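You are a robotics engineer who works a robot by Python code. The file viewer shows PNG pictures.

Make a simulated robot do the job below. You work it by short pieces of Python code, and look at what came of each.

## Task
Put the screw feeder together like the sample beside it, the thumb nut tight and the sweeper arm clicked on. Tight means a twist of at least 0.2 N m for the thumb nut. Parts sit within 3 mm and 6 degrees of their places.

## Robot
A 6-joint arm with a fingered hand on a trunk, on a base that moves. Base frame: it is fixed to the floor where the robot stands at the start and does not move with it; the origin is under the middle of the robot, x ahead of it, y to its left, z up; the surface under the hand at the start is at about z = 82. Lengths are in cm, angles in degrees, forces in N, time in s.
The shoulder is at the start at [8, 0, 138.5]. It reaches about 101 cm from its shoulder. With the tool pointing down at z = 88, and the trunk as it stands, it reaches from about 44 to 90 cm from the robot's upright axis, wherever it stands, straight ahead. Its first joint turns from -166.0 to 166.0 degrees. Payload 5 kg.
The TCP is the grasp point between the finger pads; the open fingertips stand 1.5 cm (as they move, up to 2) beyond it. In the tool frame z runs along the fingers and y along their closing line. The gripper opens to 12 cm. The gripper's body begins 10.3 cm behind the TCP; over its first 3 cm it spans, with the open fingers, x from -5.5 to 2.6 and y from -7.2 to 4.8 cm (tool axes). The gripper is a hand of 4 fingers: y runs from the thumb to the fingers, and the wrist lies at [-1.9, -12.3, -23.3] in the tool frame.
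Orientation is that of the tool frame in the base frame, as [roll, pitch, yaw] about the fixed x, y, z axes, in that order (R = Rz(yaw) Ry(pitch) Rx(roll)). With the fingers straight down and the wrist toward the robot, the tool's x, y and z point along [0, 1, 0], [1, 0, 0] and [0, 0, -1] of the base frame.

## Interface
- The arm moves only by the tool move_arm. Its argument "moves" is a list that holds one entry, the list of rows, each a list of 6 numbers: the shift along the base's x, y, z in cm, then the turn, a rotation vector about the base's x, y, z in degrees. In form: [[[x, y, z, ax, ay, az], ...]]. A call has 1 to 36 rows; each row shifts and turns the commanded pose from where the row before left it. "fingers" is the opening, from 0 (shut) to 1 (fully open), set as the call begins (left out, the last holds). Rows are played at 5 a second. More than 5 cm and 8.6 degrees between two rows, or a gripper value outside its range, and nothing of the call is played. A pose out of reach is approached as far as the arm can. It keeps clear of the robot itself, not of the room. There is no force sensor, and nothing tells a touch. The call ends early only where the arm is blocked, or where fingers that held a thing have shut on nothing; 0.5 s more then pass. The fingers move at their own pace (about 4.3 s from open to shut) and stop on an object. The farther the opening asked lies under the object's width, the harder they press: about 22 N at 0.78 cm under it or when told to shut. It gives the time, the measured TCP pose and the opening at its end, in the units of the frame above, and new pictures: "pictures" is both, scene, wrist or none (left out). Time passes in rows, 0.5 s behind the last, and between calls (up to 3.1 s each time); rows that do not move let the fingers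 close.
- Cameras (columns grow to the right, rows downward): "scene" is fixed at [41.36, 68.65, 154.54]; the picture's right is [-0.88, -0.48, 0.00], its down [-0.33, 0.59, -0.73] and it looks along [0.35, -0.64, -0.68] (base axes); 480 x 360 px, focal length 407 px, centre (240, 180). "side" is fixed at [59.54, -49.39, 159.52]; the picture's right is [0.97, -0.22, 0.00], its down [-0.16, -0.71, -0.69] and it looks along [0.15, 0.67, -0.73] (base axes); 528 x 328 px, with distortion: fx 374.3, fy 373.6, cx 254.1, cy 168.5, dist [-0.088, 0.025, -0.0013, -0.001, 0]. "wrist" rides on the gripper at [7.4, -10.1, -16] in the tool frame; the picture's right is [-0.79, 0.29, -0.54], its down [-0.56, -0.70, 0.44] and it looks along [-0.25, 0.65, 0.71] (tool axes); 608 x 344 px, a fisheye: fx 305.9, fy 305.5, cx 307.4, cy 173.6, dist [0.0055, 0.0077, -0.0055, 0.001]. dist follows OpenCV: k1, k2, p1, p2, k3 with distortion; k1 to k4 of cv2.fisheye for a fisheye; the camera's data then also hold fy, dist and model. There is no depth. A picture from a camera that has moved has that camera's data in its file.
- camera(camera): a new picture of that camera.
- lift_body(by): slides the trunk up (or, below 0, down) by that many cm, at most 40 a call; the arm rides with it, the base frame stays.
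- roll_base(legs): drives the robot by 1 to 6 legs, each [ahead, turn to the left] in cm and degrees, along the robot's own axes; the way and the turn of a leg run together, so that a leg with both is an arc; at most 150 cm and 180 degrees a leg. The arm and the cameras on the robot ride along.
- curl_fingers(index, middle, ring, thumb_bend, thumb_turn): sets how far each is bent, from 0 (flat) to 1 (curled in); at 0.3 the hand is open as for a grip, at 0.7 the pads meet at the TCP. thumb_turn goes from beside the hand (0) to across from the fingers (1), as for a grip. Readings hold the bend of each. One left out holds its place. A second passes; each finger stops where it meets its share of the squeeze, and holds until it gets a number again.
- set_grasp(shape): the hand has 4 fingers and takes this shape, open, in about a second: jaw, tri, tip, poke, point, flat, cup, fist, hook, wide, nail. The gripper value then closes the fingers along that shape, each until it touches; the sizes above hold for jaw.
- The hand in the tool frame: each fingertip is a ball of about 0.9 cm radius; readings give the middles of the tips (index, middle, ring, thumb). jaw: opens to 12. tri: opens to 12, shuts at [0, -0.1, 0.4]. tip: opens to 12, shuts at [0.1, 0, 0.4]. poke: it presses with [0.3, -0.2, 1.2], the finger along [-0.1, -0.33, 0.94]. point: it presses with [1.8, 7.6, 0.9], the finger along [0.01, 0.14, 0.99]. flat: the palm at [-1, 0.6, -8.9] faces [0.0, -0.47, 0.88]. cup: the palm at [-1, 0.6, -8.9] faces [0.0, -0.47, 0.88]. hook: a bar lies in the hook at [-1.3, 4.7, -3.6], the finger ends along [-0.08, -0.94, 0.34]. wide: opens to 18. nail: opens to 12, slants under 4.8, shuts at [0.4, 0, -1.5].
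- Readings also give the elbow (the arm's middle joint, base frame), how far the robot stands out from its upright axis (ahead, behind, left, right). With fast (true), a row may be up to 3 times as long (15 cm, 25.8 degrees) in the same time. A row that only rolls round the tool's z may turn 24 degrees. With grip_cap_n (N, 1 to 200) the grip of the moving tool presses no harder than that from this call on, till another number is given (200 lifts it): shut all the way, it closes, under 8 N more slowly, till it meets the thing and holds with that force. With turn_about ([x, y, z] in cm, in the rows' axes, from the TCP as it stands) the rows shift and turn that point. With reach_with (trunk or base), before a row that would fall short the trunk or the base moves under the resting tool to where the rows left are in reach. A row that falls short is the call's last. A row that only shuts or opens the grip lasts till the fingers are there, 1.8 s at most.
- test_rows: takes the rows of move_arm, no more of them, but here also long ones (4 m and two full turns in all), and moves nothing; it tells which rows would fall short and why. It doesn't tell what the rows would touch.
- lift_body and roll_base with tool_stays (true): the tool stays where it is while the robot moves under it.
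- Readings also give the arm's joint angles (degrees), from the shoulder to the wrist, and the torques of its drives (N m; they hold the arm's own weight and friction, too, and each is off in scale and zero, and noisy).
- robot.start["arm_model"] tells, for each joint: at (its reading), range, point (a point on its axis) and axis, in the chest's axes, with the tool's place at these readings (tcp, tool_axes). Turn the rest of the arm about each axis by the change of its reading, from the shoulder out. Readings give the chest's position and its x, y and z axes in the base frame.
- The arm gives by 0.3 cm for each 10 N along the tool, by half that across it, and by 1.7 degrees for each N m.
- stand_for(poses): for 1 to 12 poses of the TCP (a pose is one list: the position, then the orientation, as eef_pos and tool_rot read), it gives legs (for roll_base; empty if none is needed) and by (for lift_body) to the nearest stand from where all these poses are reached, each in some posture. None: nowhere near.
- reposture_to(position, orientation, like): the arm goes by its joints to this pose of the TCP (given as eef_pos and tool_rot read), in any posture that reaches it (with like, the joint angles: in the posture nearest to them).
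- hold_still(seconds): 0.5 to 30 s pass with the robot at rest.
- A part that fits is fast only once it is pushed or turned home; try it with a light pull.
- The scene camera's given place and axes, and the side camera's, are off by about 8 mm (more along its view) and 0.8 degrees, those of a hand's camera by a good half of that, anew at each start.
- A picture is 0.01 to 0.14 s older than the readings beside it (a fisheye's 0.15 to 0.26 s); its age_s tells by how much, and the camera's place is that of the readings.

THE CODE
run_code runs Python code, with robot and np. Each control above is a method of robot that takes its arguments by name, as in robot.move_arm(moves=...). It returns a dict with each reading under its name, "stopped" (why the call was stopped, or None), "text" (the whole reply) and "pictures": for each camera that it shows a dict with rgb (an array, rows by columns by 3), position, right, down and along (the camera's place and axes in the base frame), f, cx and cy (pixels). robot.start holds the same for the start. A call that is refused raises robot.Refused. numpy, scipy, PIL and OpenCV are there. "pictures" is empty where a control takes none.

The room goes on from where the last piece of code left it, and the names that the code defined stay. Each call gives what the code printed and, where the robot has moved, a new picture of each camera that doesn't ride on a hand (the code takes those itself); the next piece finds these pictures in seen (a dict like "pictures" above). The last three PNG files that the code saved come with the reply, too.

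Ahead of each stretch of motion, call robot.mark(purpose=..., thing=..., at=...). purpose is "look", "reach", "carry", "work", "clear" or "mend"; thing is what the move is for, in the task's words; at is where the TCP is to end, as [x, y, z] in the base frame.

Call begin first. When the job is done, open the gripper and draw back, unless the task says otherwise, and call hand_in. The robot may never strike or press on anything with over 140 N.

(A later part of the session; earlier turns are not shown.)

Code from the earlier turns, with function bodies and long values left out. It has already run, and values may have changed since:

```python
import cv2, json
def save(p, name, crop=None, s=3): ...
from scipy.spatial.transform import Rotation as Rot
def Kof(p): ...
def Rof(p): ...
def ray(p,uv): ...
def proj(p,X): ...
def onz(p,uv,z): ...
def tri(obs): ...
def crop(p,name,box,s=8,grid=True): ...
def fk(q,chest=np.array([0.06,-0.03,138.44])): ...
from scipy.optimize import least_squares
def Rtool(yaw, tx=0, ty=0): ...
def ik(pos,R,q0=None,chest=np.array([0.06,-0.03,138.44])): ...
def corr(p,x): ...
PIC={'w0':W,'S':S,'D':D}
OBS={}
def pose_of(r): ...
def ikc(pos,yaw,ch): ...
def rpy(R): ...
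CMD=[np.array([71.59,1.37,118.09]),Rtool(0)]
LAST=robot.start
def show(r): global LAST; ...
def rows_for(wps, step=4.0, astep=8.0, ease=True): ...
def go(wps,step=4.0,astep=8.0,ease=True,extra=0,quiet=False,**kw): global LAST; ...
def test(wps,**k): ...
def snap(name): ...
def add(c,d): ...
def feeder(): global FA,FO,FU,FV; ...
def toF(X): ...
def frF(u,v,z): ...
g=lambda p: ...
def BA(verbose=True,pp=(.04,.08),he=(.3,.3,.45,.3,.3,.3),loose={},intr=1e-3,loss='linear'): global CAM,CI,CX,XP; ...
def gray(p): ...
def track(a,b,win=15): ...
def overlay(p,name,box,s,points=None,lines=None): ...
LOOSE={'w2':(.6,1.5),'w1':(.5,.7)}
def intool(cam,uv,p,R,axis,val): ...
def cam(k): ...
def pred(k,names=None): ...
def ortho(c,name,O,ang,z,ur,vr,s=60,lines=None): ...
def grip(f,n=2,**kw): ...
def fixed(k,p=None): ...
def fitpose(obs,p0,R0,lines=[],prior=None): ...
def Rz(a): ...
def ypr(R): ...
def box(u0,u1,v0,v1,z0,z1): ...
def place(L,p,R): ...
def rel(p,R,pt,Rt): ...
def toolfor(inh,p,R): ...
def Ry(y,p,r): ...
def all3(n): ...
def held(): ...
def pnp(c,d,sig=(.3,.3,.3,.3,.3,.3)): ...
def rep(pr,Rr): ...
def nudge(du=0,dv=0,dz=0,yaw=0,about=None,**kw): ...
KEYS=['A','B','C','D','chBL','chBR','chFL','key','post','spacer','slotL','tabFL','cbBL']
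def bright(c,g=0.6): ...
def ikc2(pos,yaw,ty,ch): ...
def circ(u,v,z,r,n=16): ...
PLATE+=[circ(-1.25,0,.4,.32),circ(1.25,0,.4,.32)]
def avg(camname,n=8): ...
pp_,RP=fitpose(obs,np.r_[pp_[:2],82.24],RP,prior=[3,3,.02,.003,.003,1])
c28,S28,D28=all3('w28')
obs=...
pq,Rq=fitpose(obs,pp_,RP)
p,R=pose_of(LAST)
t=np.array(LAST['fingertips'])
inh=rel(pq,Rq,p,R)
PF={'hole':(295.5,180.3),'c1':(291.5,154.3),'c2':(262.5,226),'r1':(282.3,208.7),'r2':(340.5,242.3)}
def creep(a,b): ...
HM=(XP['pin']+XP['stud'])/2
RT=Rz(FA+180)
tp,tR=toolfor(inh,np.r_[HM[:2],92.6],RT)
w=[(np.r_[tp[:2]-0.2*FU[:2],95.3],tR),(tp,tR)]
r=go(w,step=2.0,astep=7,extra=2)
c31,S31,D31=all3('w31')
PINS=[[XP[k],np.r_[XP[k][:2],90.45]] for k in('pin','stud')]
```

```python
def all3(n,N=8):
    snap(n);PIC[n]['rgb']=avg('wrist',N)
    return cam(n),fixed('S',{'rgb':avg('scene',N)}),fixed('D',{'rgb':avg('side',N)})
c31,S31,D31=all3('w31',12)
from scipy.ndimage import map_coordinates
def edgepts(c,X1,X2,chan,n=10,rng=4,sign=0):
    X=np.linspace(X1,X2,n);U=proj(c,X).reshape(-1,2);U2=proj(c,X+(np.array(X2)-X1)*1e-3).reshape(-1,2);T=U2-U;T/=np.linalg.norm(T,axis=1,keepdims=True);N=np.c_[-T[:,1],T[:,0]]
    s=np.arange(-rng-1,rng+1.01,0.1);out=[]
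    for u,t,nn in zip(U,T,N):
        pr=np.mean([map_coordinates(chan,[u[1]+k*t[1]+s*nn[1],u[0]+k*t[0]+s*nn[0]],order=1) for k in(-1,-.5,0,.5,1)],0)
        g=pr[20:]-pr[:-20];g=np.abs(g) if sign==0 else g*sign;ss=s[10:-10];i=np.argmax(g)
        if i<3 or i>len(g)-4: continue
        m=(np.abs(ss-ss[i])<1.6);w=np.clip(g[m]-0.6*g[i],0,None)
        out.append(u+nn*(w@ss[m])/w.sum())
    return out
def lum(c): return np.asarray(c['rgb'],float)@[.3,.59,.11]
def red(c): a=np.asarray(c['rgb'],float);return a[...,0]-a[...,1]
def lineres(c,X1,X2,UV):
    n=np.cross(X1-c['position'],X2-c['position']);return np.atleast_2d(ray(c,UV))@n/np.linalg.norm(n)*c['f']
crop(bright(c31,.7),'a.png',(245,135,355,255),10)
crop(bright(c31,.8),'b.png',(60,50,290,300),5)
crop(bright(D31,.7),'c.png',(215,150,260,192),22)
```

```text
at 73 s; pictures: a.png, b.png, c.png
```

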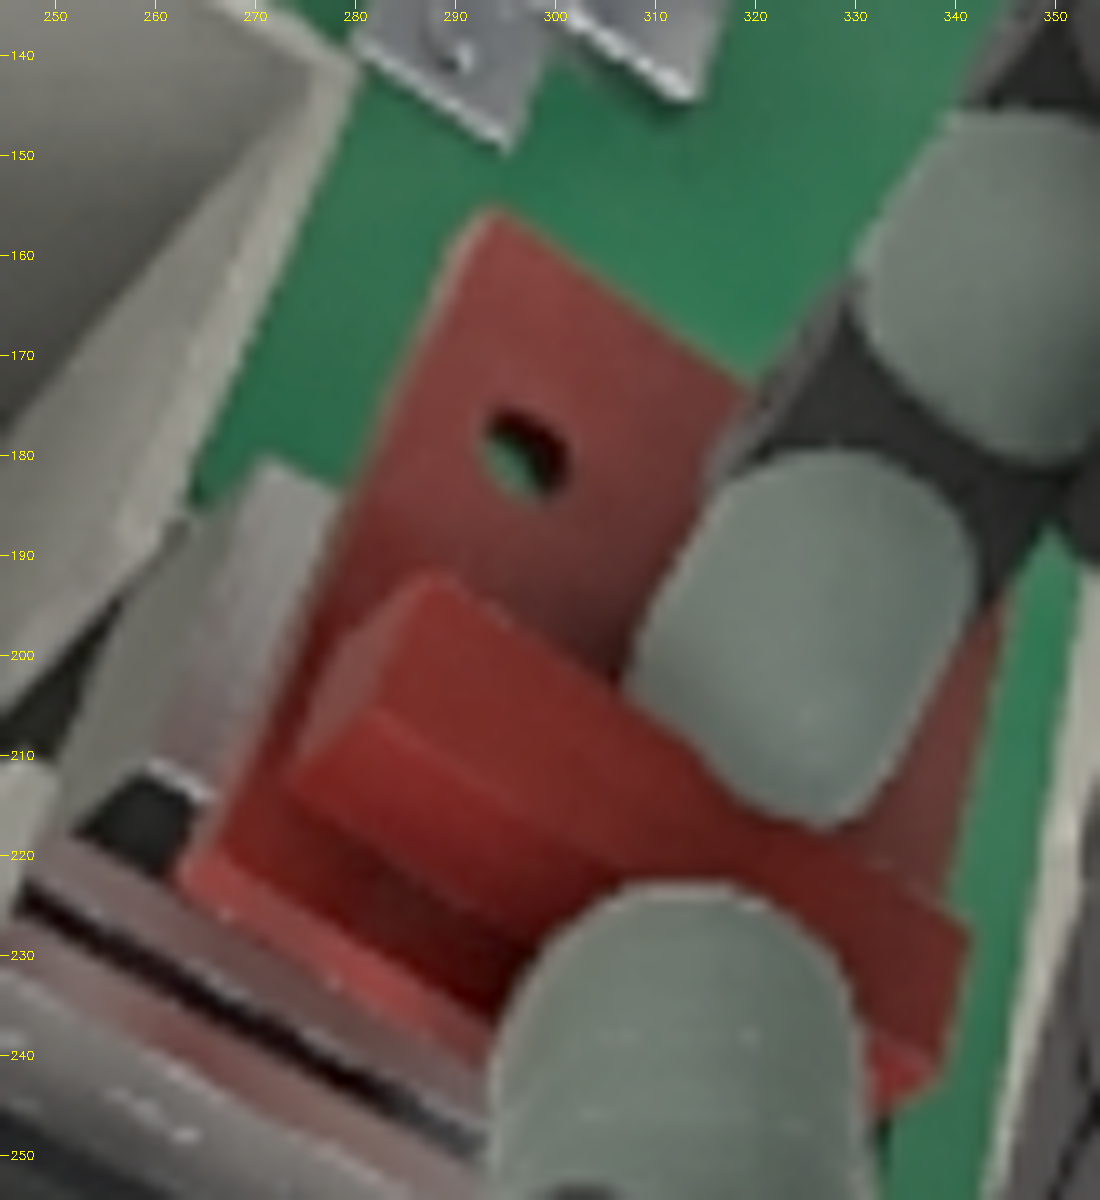

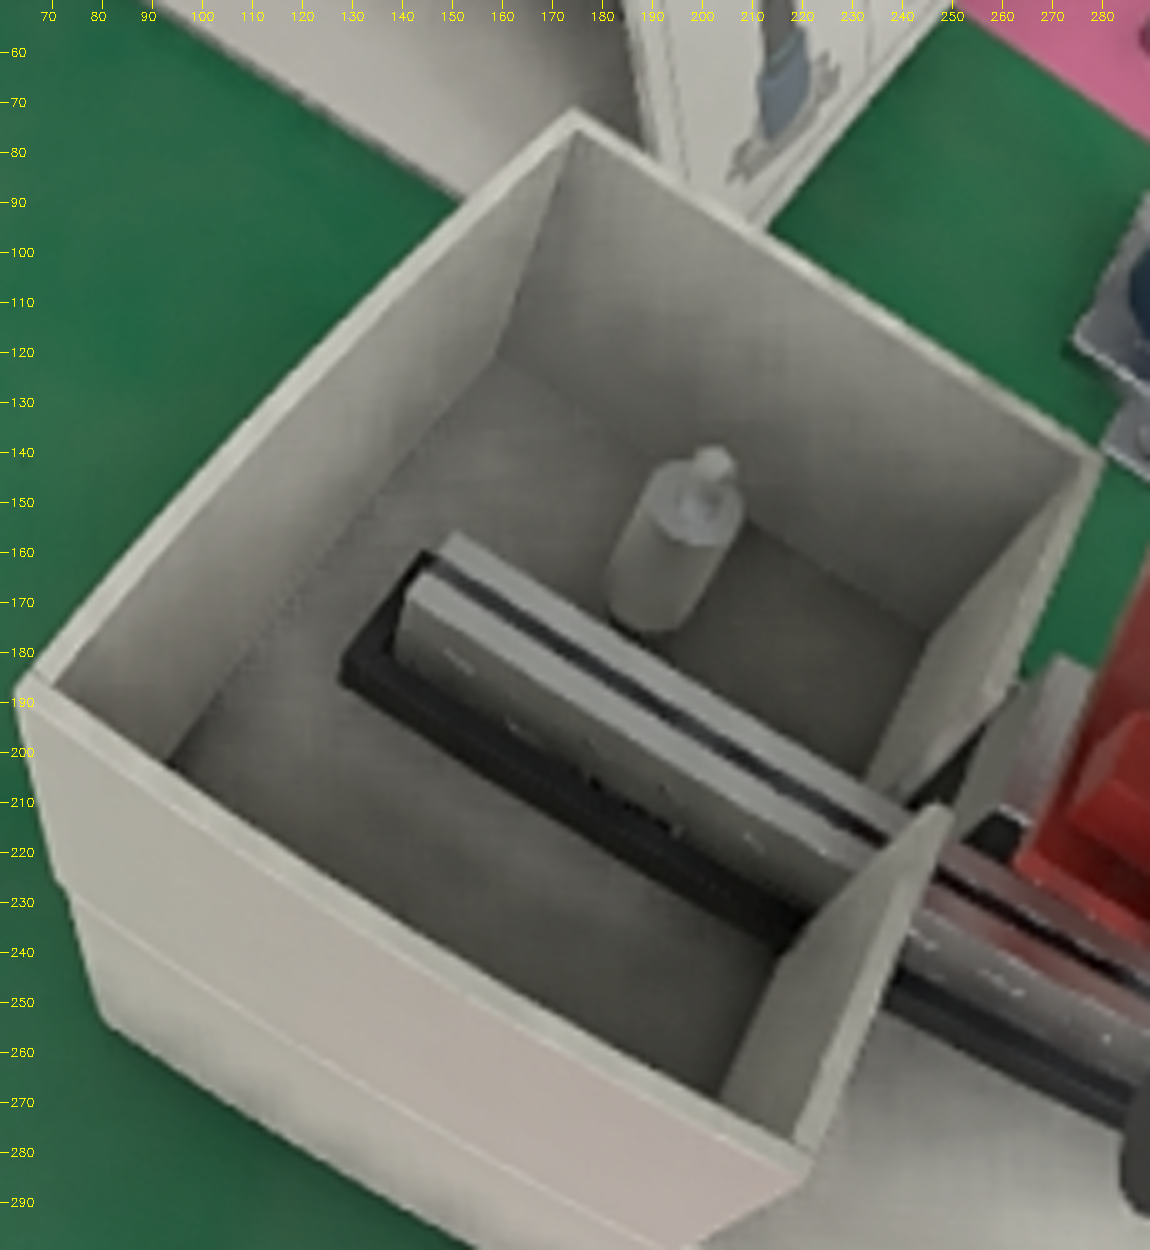

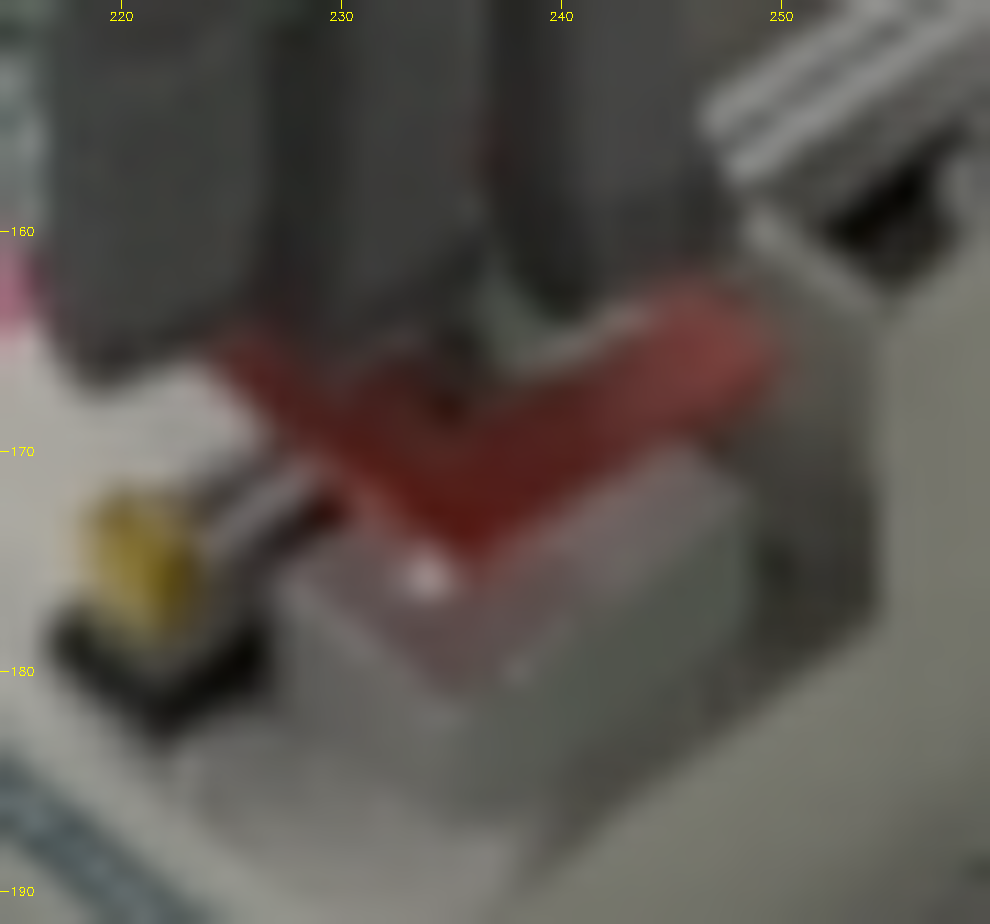

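```python
add('w31',{'B':(174.3,70.8),'A':(62,187.7),'C':(281,141.2),'D':(221,284.3),'slotL':(250.7,212),'post':(202.4,141.6),'spacer':(198.8,149.9),'blkBR':(270.8,179.6),'blkBL':(258.7,210.7),'tabFL':(295.3,149.5),'tabBL':(279.5,138.5),'cbBL':(273.5,117.5),'chBL':(127.8,181)})
BA(False,loose=LOOSE,pp=(.07,.13));feeder();RF=Rz(FA)
for k in 'A B C D post spacer pin stud blkFL blkFR blkBL blkBR mat2'.split(): print(k,toF(XP[k]),{c:tuple(np.round(proj(CAM[c],XP[k])-uv,1).tolist()) for c,uv in OBS[k].items() if c=='w31'})
def pm(m):
    u0,u1,v0,v1,t,a0,a1,b0,b1,h=m
    return {'hp':(-1.25,0,t),'hs':(1.25,0,t),'c01':(u0,v1,t),'c11':(u1,v1,t),'c00':(u0,v0,t),'c10':(u1,v0,t),'b00':(u0,v0,0),'r00':(a0,b0,h),'r01':(a0,b1,h),'r10':(a1,b0,h),'r11':(a1,b1,h),'f00':(a0,b0,t)}
PV={'w15':{'hp':(260.5,196.9),'hs':(282,216.2),'c01':(262.5,172.7),'c00':(230.5,232.3),'c10':(277.3,268.5),'r00':(245.5,225.3),'r01':(252.7,211.7),'b00':(227,233.7),'f00':(237.3,227.7)},
'w21':{'hp':(283,199.7),'hs':(307.7,219.6),'c01':(285,177),'c11':(328.7,213.5),'c00':(248,231),'b00':(245.7,233.5),'r00':(261.8,221.8),'r01':(269,210)},
'w23':{'hp':(294.6,198.5),'hs':(325,219),'c01':(292.5,170.5),'c00':(259.5,242.5),'b00':(257,245),'r00':(275.5,230.5),'r01':(283,214),'r11':(339.3,250),'r10':(335,265.5),'f00':(269,236.5)},
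'w25':{'hp':(291.5,202.8),'hs':(327,218.2),'c01':(287,177.5),'c11':(351.5,206),'c00':(255.5,247.7),'r00':(266.7,232.2),'r01':(273.3,216.3),'r10':(335.3,260.5)},
'w31':{'hp':(297.1,180),'c01':(294,154.6),'c00':(265.3,219),'b00':(261.7,223),'r00':(281.2,205.5),'r01':(287.7,190.7),'r11':(341.8,227),'r10':(338.5,242.5),'f00':(273,213)}}
init={'w15':((88.57,34.08,82.24),Rz(10.7)),'w21':((88.2,34,82.24),Rz(-47)),'w23':((88.2,33.9,82.24),Rz(-47)),'w25':((88.18,33.82,82.96),Ry(-47.5,-18,-2)),'w31':held()}
m0=np.array([-2.15,2.68,-4,1.8,.4,-1.85,2.35,-3.4,-2.2,1.4])
c31=cam('w31');S31=fixed('S',S31);D31=fixed('D',D31)
pq,Rq=held();Wp=lambda X:Rq@np.array(X,float)+pq
eD=[((2.68,-2.5,0),(2.68,0.8,0)),((2.2,1.8,0),(-1.6,1.8,0))]
ED=[edgepts(D31,Wp(a),Wp(b),red(D31),8,3) for a,b in eD]
def f(x,wD=1):
    M=pm(m0+x[:10]);r=[x[:10]/0.1]
    for i,(k,o) in enumerate(PV.items()):
        y=x[10+6*i:16+6*i];p=np.array(init[k][0])+y[:3];R=Rot.from_rotvec(y[3:]).as_matrix()@init[k][1]
        r.append((proj(cam(k),np.array([M[n] for n in o])@R.T+p)-np.array(list(o.values()))).ravel()/np.repeat([.3 if n[0]=='h' else .5 for n in o],2))
        if k in('w15','w21','w23'): r.append([y[2]/.12,y[3]/.004,y[4]/.004])
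        if k=='w31':
            for (a,b),e in zip(eD,ED): r.append(wD*lineres(D31,R@a+p,R@b+p,e)/1.0)
    return np.concatenate(r)
for wD in (0,1):
    s=least_squares(f,np.zeros(40),args=(wD,));mm=m0+s.x[:10];print(mm,s.cost)
    y=s.x[-6:];pq2=init['w31'][0]+y[:3];Rq2=Rot.from_rotvec(y[3:]).as_matrix()@init['w31'][1]
    print(ypr(Rz(-FA-180)@Rq2),'pinhole',toF(pq2+Rq2@[-1.25,0,0]),'studhole',toF(pq2+Rq2@[1.25,0,0]),np.sqrt(np.diag(np.linalg.inv(s.jac.T@s.jac)))[-6:]*[1,1,1,57,57,57])
    print([lineres(D31,Rq2@a+pq2,Rq2@b+pq2,e).mean() for (a,b),e in zip(eD,ED)])
p,R=pose_of(LAST);t=np.array(LAST['fingertips']);print((p+t[[0,3]]@R.T-pq2)@Rq2)
```

```text
cost 260.21911611351 387
[[-0.45 -0.26 -0.58  0.9  -0.14  0.25]
 [ 0.46 -0.22 -0.69 -0.22  0.03 -0.32]
 [ 0.04  0.41  0.73 -0.26 -0.1   0.12]] [-0.  0. -0.] 
sd [0.11 0.08 0.12 0.11 0.1  0.11 0.   0.   0.  ]
w0 [ 0.02 -0.03 -0.02 -0.   -0.02 -0.04]
w1 [-0.12  0.04 -0.02  0.05 -0.04  0.16]
w2 [ 0.49  0.48 -0.34  1.24 -0.65 -1.24]
w3 [-0.05  0.07  0.06  0.03 -0.07 -0.02]
w4 [-0.03  0.01  0.02 -0.01 -0.06 -0.01]
w5 [-0.    0.04 -0.02 -0.12  0.02  0.01]
w7 [-0.07 -0.01  0.02  0.02  0.03  0.03]
w8 [ 0.06  0.08 -0.   -0.2  -0.01  0.05]
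w9 [ 0.02  0.04 -0.04 -0.   -0.    0.08]
w11 [ 0.02  0.03 -0.04 -0.02  0.   -0.11]
w13 [ 0.01 -0.1   0.07  0.21  0.1   0.02]
w14 [ 0.03 -0.02 -0.01  0.03 -0.02 -0.04]
w31 [ 0.04 -0.03 -0.02 -0.04  0.    0.07]
ang 32.606775495237926 32.57312363543703
FO [71.68 17.33  0.  ]
A [ 8.93  5.49 93.17] {'w31': (0.4, -0.2)}
B [ 8.92 -5.45 93.21] {'w31': (-0.0, -0.2)}
C [-0.04 -5.45 93.18] {'w31': (0.4, 0.3)}
D [-0.02  5.44 93.16] {'w31': (-0.0, 0.2)}
post [ 4.49 -2.98 91.58] {'w31': (0.3, -0.2)}
spacer [ 4.46 -2.99 90.55] {'w31': (-0.4, 0.2)}
pin [-1.97 -2.8  91.23] {}
stud [-4.44 -2.77 91.62] {}
blkFL [-5.88 -1.4  90.42] {}
blkFR [-5.84 -4.33 90.43] {}
blkBL [-1.14 -1.42 90.42] {'w31': (-0.3, -0.4)}
blkBR [-1.18 -4.37 90.43] {'w31': (0.6, 0.3)}
mat2 [-12.97   9.55  82.22] {}
[-2.13  2.65 -3.97  1.84  0.45 -1.88  2.27 -3.32 -2.16  1.45] 19.216301350640997
[-2.79 -0.24 -0.27] pinhole [-2.   -3.02 92.88] studhole [-4.5  -2.9  92.89] [0.02 0.1  0.1  0.61 0.54 0.31]
[np.float64(0.4543048246169695), np.float64(0.32647544989617483)]
[-2.14  2.65 -3.97  1.84  0.45 -1.88  2.28 -3.32 -2.16  1.45] 19.918232435482818
[-2.74 -0.21 -0.11] pinhole [-2.03 -3.08 92.82] studhole [-4.52 -2.96 92.82] [0.02 0.06 0.05 0.58 0.53 0.3 ]
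[np.float64(0.24867678024569156), np.float64(0.0007628627390669218)]
[[ 0.43 -1.46  1.18]
 [ 0.53 -4.23  1.1 ]]
at 73 s; pictures: none, as the robot has not moved
```

```python
M=pm(mm)
PLATE=box(mm[0],mm[1],mm[2],mm[3],0,mm[4])[1:2]+box(mm[5],mm[6],mm[7],mm[8],mm[4],mm[9])[1:2]+[circ(-1.25,0,mm[4],.33),circ(1.25,0,mm[4],.33)]
# in-hand pose kept relative to the wrist camera
def incam(c,p,R): return Rof(c)@(p-c['position']),Rof(c)@R
def outcam(c,h): return c['position']+Rof(c).T@h[0],Rof(c).T@h[1]
pq2=pq2+0.03*FV+[0,0,.03]
hc=incam(c31,pq2,Rq2)
r=nudge(0.06,0.19,-0.9,2.6,about=pq2,step=0.45,extra=2)
c32,S32,D32=all3('w32')
def autopnp(c,ref,names,win=21):
    # warp-free local match of known corners from a nearby reference picture
    u=np.array([proj(ref,XP[k]) for k in names],np.float32).reshape(-1,1,2);v=np.array([proj(c,XP[k]) for k in names],np.float32).reshape(-1,1,2)
    a=lum(ref);b=lum(c);b=b*a.mean()/b.mean()
    v,st,er=cv2.calcOpticalFlowPyrLK(a.clip(0,255).astype(np.uint8),b.clip(0,255).astype(np.uint8),u,v,winSize=(win,win),maxLevel=0,flags=cv2.OPTFLOW_USE_INITIAL_FLOW)
    d={k:v[i,0].astype(float) for i,k in enumerate(names) if st[i]};c2=pnp(c,d,(.08,.08,.08,.15,.15,.15))
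    print({k:np.round(proj(c2,XP[k])-d[k],1).tolist() for k in d});return c2
c32=autopnp(c32,c31,['A','B','C','D','spacer','chBL','tabFL','cbBL','slotL'],13)
PF={k:PV['w31'][k] for k in('hp','c01','r11','r10','b00')};creep('w31','w32')
def prep(c):
    pq,Rq=outcam(c,hc);print(ypr(Rz(-FA-180)@Rq),'pinhole',toF(pq+Rq@[-1.25,0,0]),'studhole',toF(pq+Rq@[1.25,0,0]));return pq,Rq
pq,Rq=prep(c32)
overlay(bright(c32,.7),'a.png',(245,135,355,255),10,{k:proj(c32,XP[k]) for k in('blkBL','blkBR','C')},place(PLATE,pq,Rq)+PINS)
overlay(bright(D32,.7),'c.png',(215,150,260,192),20,None,place([box(mm[0],mm[1],mm[2],mm[3],0,0)[0]],pq,Rq))
```

```text
t 74.6 stop None pos [68.23 14.92 91.64] d [ 0.01 -0.04  0.04] drot [-0.05 -0.    0.01] w 0.69
  q [-37.0, 6.5, 0.0, 95.0, -42.2, -101.4, 85.8] tq [-0.31, 14.82, 0.88, 8.09, -1.57, -0.07, 0.1] bend [0.74, 1.0, 1.0, 0.48, 1.0] 
  tips [[0.48, 1.05, -1.55], [-1.09, -0.16, -6.92], [-3.3, -0.52, -7.8], [0.35, -1.46, -1.58]] chest [17.03, 0.04, 150.99]
pnp [-0.02 -0.01  0.07 -0.01  0.06 -0.12] shift [ 0.03 -0.04 -0.06] rms 1.2345326707957367
{'A': [0.5, -0.2], 'B': [1.6, 0.3], 'C': [-3.0, -3.3], 'D': [0.5, 1.7], 'spacer': [-0.4, 0.8], 'chBL': [0.4, -0.2], 'tabFL': [0.4, 0.7], 'cbBL': [0.5, 0.2], 'slotL': [-0.2, -0.1]}
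{'hp': [0.4, -0.3], 'c01': [1.7, -0.1], 'r11': [1.4, 1.9], 'r10': [1.1, 0.2], 'b00': [0.7, 0.0]}
[-0.12 -0.19 -0.1 ] pinhole [-1.99 -2.89 91.94] studhole [-4.49 -2.89 91.95]
at 75 s; pictures: scene, side, a.png, c.png
```

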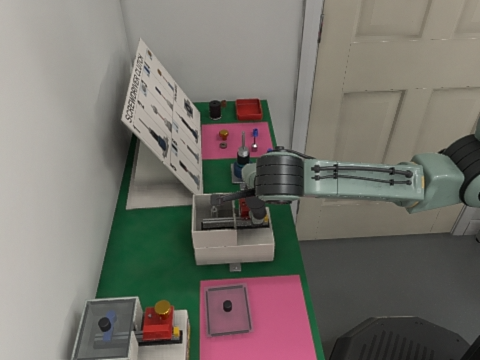

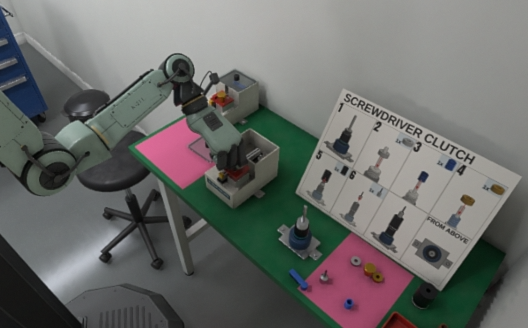

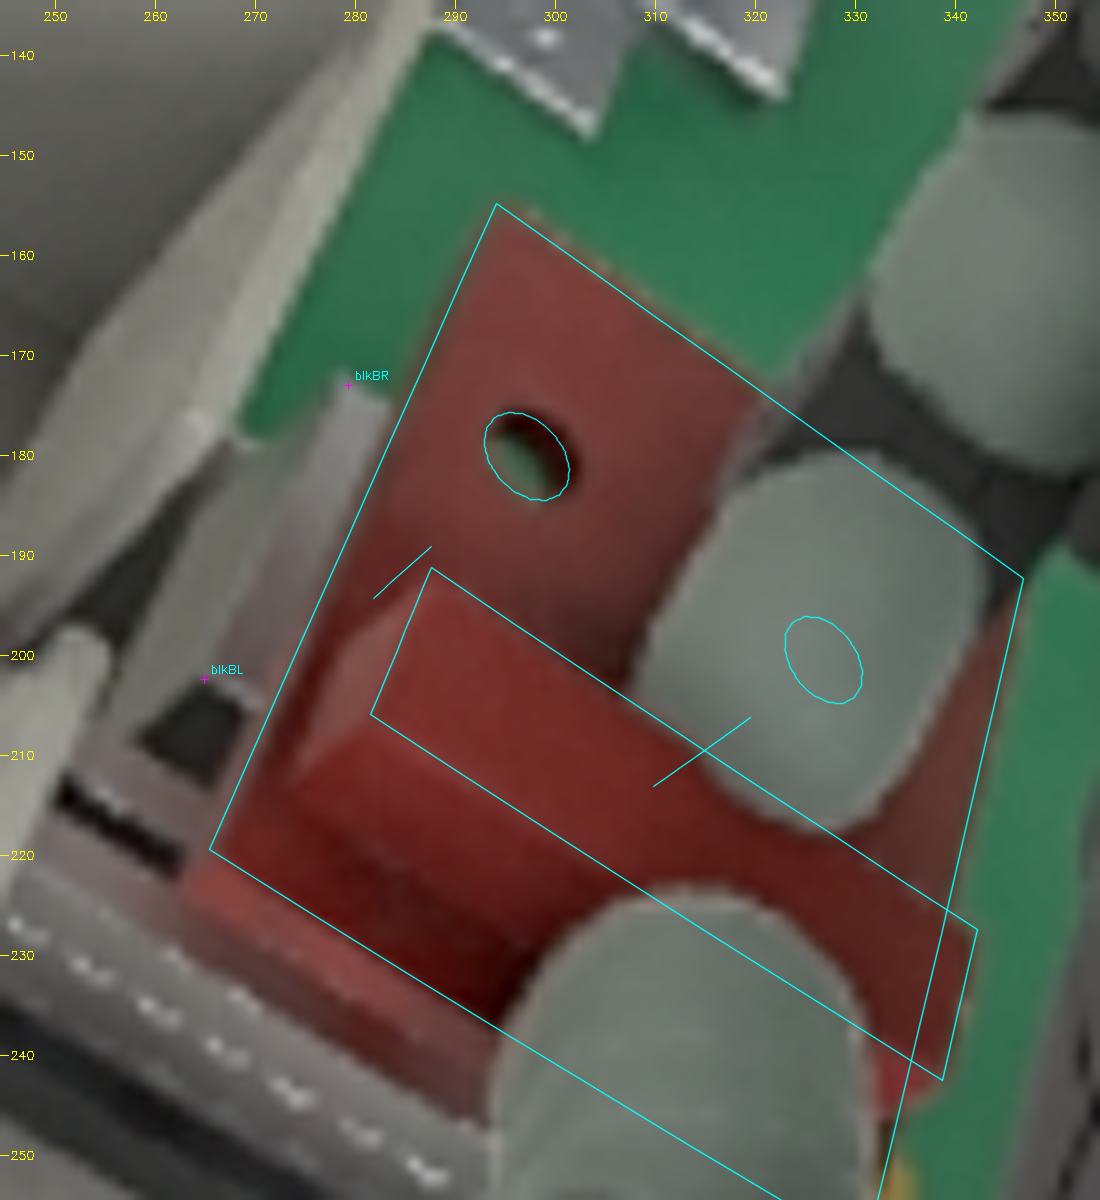

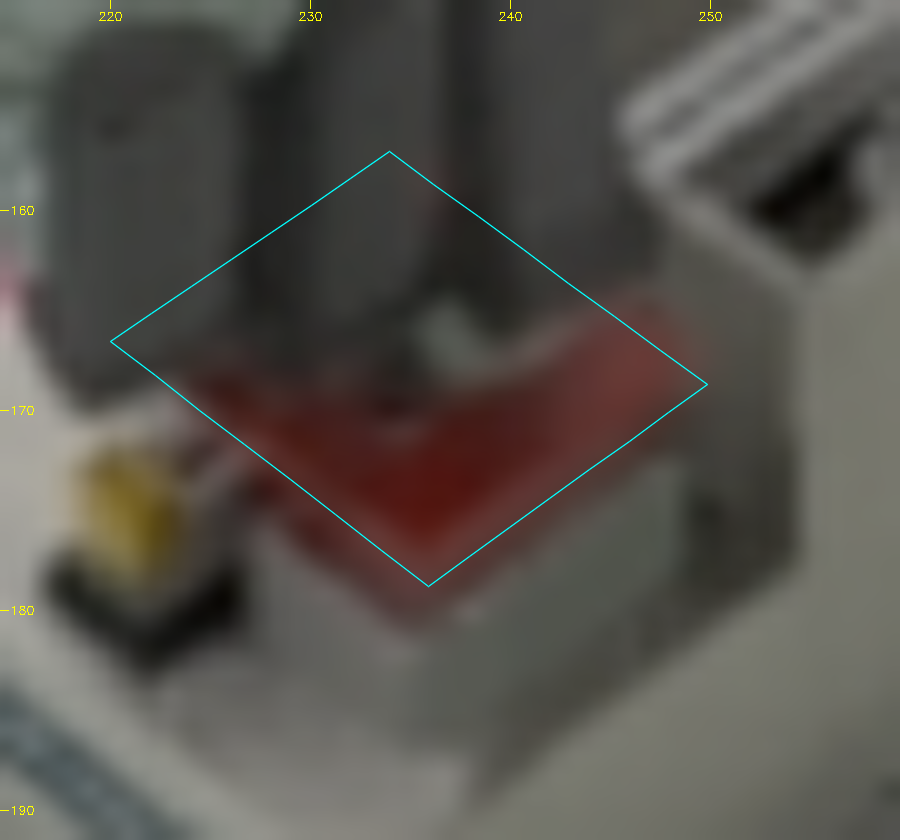

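```python
NM=['A','B','D','spacer','chBL','tabFL','cbBL','slotL']
c32=autopnp(cam('w32'),c31,NM,13)
hc=(hc[0]+[0.04,0,0],hc[1]);pq,Rq=prep(c32)
d=toF(HM)-toF(pq);print(d)
r=go([(CMD[0]+d[0]*FU+d[1]*FV+[0,0,-0.15],CMD[1]),(CMD[0]+d[0]*FU+d[1]*FV+[0,0,-0.6],CMD[1])],step=0.2,ease=False,extra=2)
c33,S33,D33=all3('w33')
c33=autopnp(c33,c32,NM,13);creep('w32','w33');pq,Rq=prep(c33)
overlay(bright(c33,.7),'a.png',(245,135,355,255),10,{k:proj(c33,XP[k]) for k in('blkBL','blkBR','C')},place(PLATE,pq,Rq)+PINS)
```

```text
pnp [ 0.01  0.02  0.05 -0.07  0.04  0.1 ] shift [-0.02 -0.04 -0.04] rms 0.4959220060270788
{'A': [0.3, -0.2], 'B': [0.8, 0.2], 'D': [0.2, 0.9], 'spacer': [-0.8, 0.5], 'chBL': [0.2, -0.3], 'tabFL': [0.1, 0.2], 'cbBL': [0.0, -0.2], 'slotL': [-0.6, -0.9]}
[-0.3  -0.04 -0.11] pinhole [-2.06 -2.86 91.97] studhole [-4.56 -2.85 91.97]
[ 0.1   0.07 -0.54]
t 75.9 stop None pos [68.24 15.17 91.  ] d [-0.03  0.1  -0.  ] drot [-0.05 -0.    0.01] w 0.69
  q [-37.2, 6.6, 0.0, 93.9, -42.0, -100.6, 86.7] tq [-0.2, 14.29, 0.68, 8.68, -1.64, -0.01, 0.04] bend [0.74, 1.0, 1.0, 0.48, 1.0] 
  tips [[0.48, 1.05, -1.55], [-1.09, -0.16, -6.92], [-3.3, -0.52, -7.8], [0.35, -1.46, -1.58]] chest [17.01, 0.03, 150.99]
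pnp [ 0.04 -0.08 -0.05  0.02 -0.05 -0.04] shift [ 0.04 -0.01  0.1 ] rms 0.474683740300146
{'A': [-0.3, -0.1], 'B': [0.0, 0.1], 'D': [0.8, -0.5], 'spacer': [-1.1, -0.6], 'chBL': [-0.0, -0.1], 'tabFL': [0.5, 0.3], 'cbBL': [-0.0, 0.1], 'slotL': [-0.0, 0.8]}
{'hp': [1.0, -0.8], 'c01': [0.4, 0.3], 'r11': [0.1, 0.0], 'r10': [4.5, 14.9], 'b00': [3.3, -5.2]}
[-0.17  0.14 -0.09] pinhole [-1.89 -2.78 91.33] studhole [-4.39 -2.77 91.32]
at 76 s; pictures: scene, side, a.png
```

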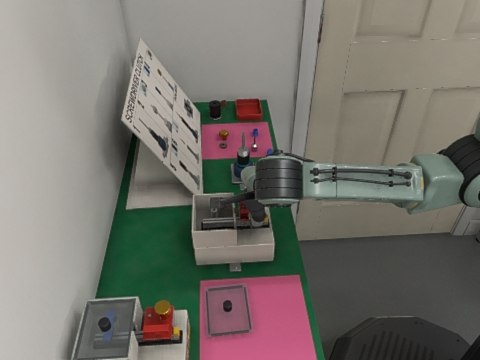

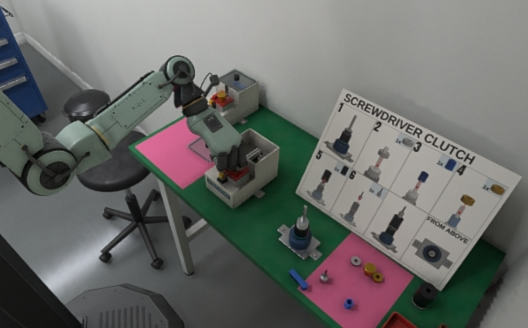

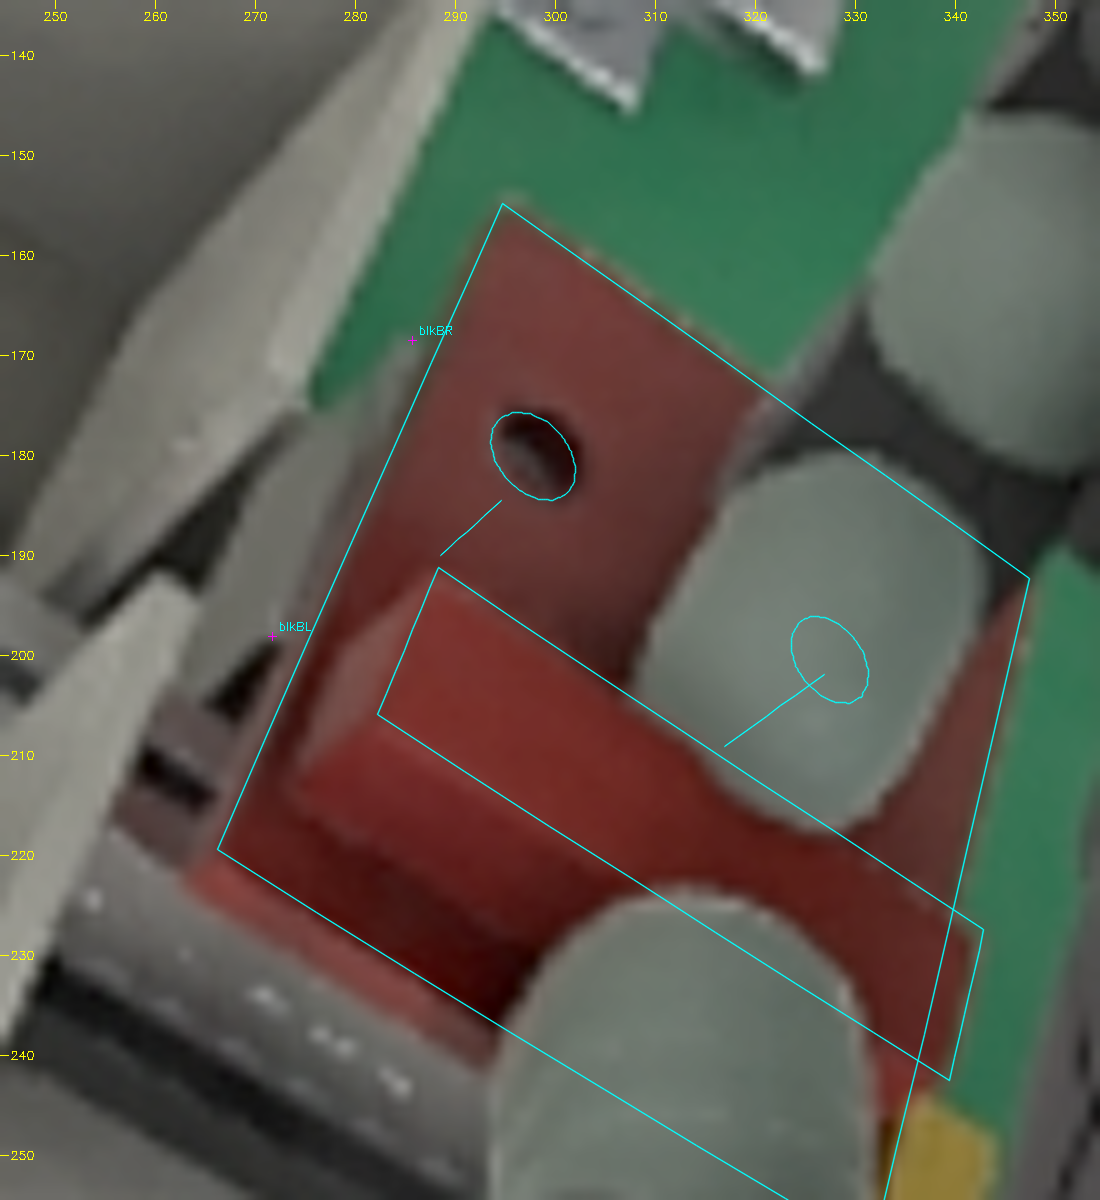

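```python
r=nudge(-0.04,0,-0.55,0,step=0.2,ease=False,extra=1)
c34,S34,D34=all3('w34')
c34=autopnp(c34,c33,NM,13);creep('w33','w34');pq,Rq=prep(c34)
overlay(bright(c34,.7),'a.png',(245,135,355,255),10,None,place(PLATE[:2],pq,Rq))
```

```text
t 76.8 stop None pos [68.21 15.12 90.52] d [-0.02  0.07  0.07] drot [-0.05 -0.    0.01] w 0.69
  q [-37.2, 6.5, 0.0, 93.1, -41.9, -100.0, 87.2] tq [0.09, 14.96, 0.64, 8.22, -1.59, -0.06, 0.07] bend [0.74, 1.0, 1.0, 0.48, 1.0] 
  tips [[0.48, 1.05, -1.55], [-1.09, -0.16, -6.92], [-3.3, -0.52, -7.8], [0.35, -1.46, -1.58]] chest [17.01, 0.03, 150.99]
pnp [ 0.13 -0.13 -0.01 -0.17 -0.11 -0.03] shift [ 0.04 -0.11  0.14] rms 0.5980610534031968
{'A': [-0.2, -0.2], 'B': [0.3, -0.5], 'D': [0.7, -0.3], 'spacer': [-1.1, 1.1], 'chBL': [-0.0, -0.4], 'tabFL': [0.2, -0.5], 'cbBL': [-0.4, 1.3], 'slotL': [0.3, -0.3]}
{'hp': [0.2, -0.2], 'c01': [0.1, -0.5], 'r11': [0.1, 0.1], 'r10': [0.7, -3.2], 'b00': [-0.1, -0.1]}
[-0.2   0.05 -0.2 ] pinhole [-2.   -2.78 90.92] studhole [-4.5  -2.77 90.92]
at 77 s; pictures: scene, side, a.png
```

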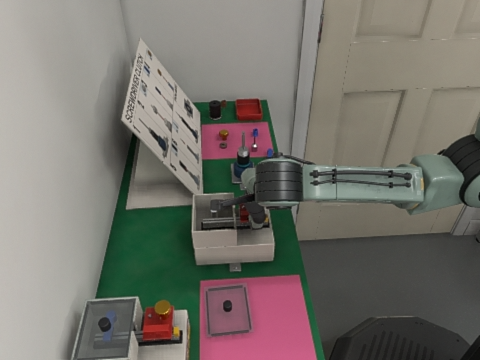

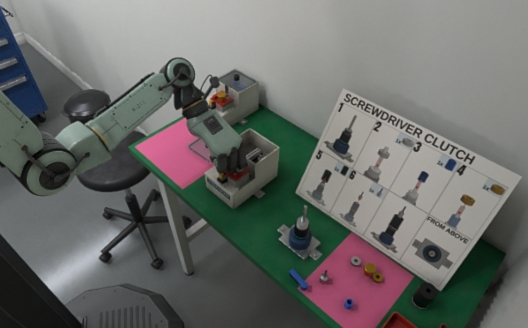

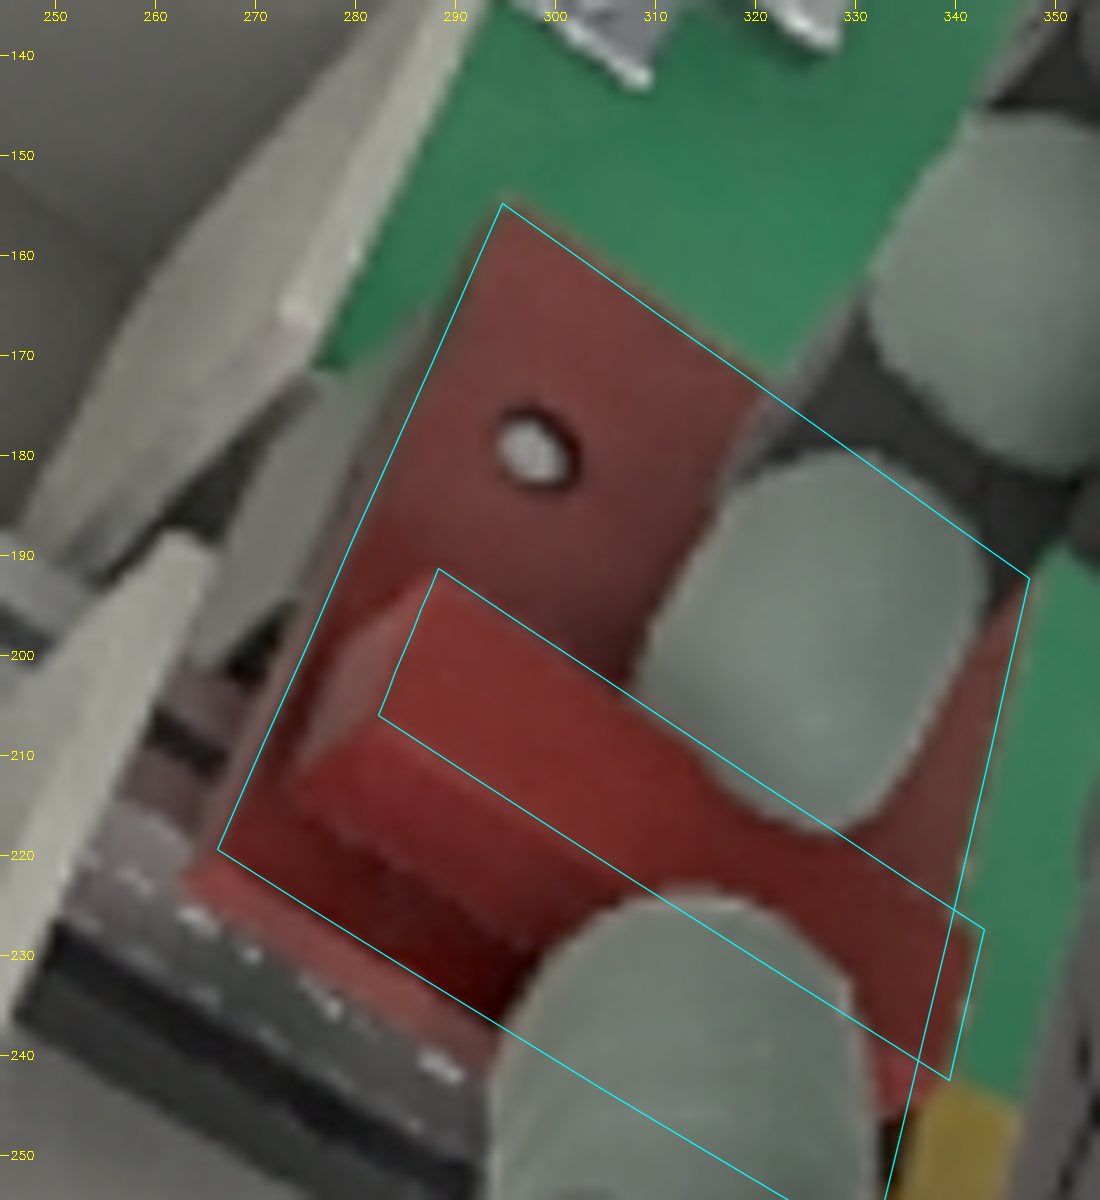

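```python
r=nudge(0,0,-0.52,0,step=0.26,ease=False)
robot.mark(purpose='clear',thing='red plate',at=(CMD[0]+[0,0,6]).tolist())
r=grip(0.16,1)
r=go([(CMD[0]+[0,0,3],CMD[1]),(np.array([71,9,99]),Rtool(-25))],step=2,extra=2)
c35,S35,D35=all3('w35')
pq,Rq=np.r_[HM[:2],90.43],Rz(FA+180)
overlay(bright(c35,.8),'a.png',(100,150,320,344),6,None,place(PLATE[:2],pq,Rq))
crop(S35,'b.png',(195,175,285,240),12)
```

```text
t 77.6 stop None pos [68.28 15.06 90.08] d [0.05 0.01 0.15] drot [-0.19  0.03  0.11] w 0.72
  q [-37.1, 6.5, 0.0, 92.4, -42.0, -99.4, 87.6] tq [-0.94, 12.41, 0.69, 7.06, -1.13, -0.76, -0.07] bend [0.75, 1.0, 1.0, 0.48, 1.0] 
  tips [[0.48, 1.05, -1.55], [-1.09, -0.16, -6.92], [-3.3, -0.52, -7.8], [0.29, -1.6, -1.52]] chest [16.95, 0.03, 151.0]
t 79.1 stop None pos [68.25 15.15 90.19] d [0.02 0.1  0.26] drot [-0.28 -0.03  0.11] w 2.17
  q [-37.2, 6.5, 0.0, 92.4, -42.0, -99.4, 87.6] tq [1.16, 11.41, 0.79, 6.64, -1.68, -0.97, -0.03] bend [0.73, 1.0, 1.0, 0.48, 1.0] 
  tips [[0.4, 1.78, -1.6], [-1.09, -0.16, -6.92], [-3.3, -0.52, -7.8], [0.31, -2.06, -1.62]] chest [16.96, 0.07, 150.99]
t 81.1 stop None pos [70.99  8.91 99.1 ] d [-0.01 -0.09  0.1 ] drot [-0.13 -0.27  0.1 ] w 2.0
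  q [-19.9, 0.3, 0.0, 116.8, -25.2, -88.9, 38.8] tq [-0.34, 11.76, 1.03, 8.49, -1.01, 1.01, 0.07] bend [0.72, 0.93, 0.95, 0.48, 1.0] 
  tips [[0.4, 1.85, -1.52], [-1.09, -0.37, -5.43], [-3.33, -0.86, -6.59], [0.23, -1.96, -1.68]] chest [16.96, 0.04, 150.99]
at 81 s; pictures: scene, side, a.png, b.png
```

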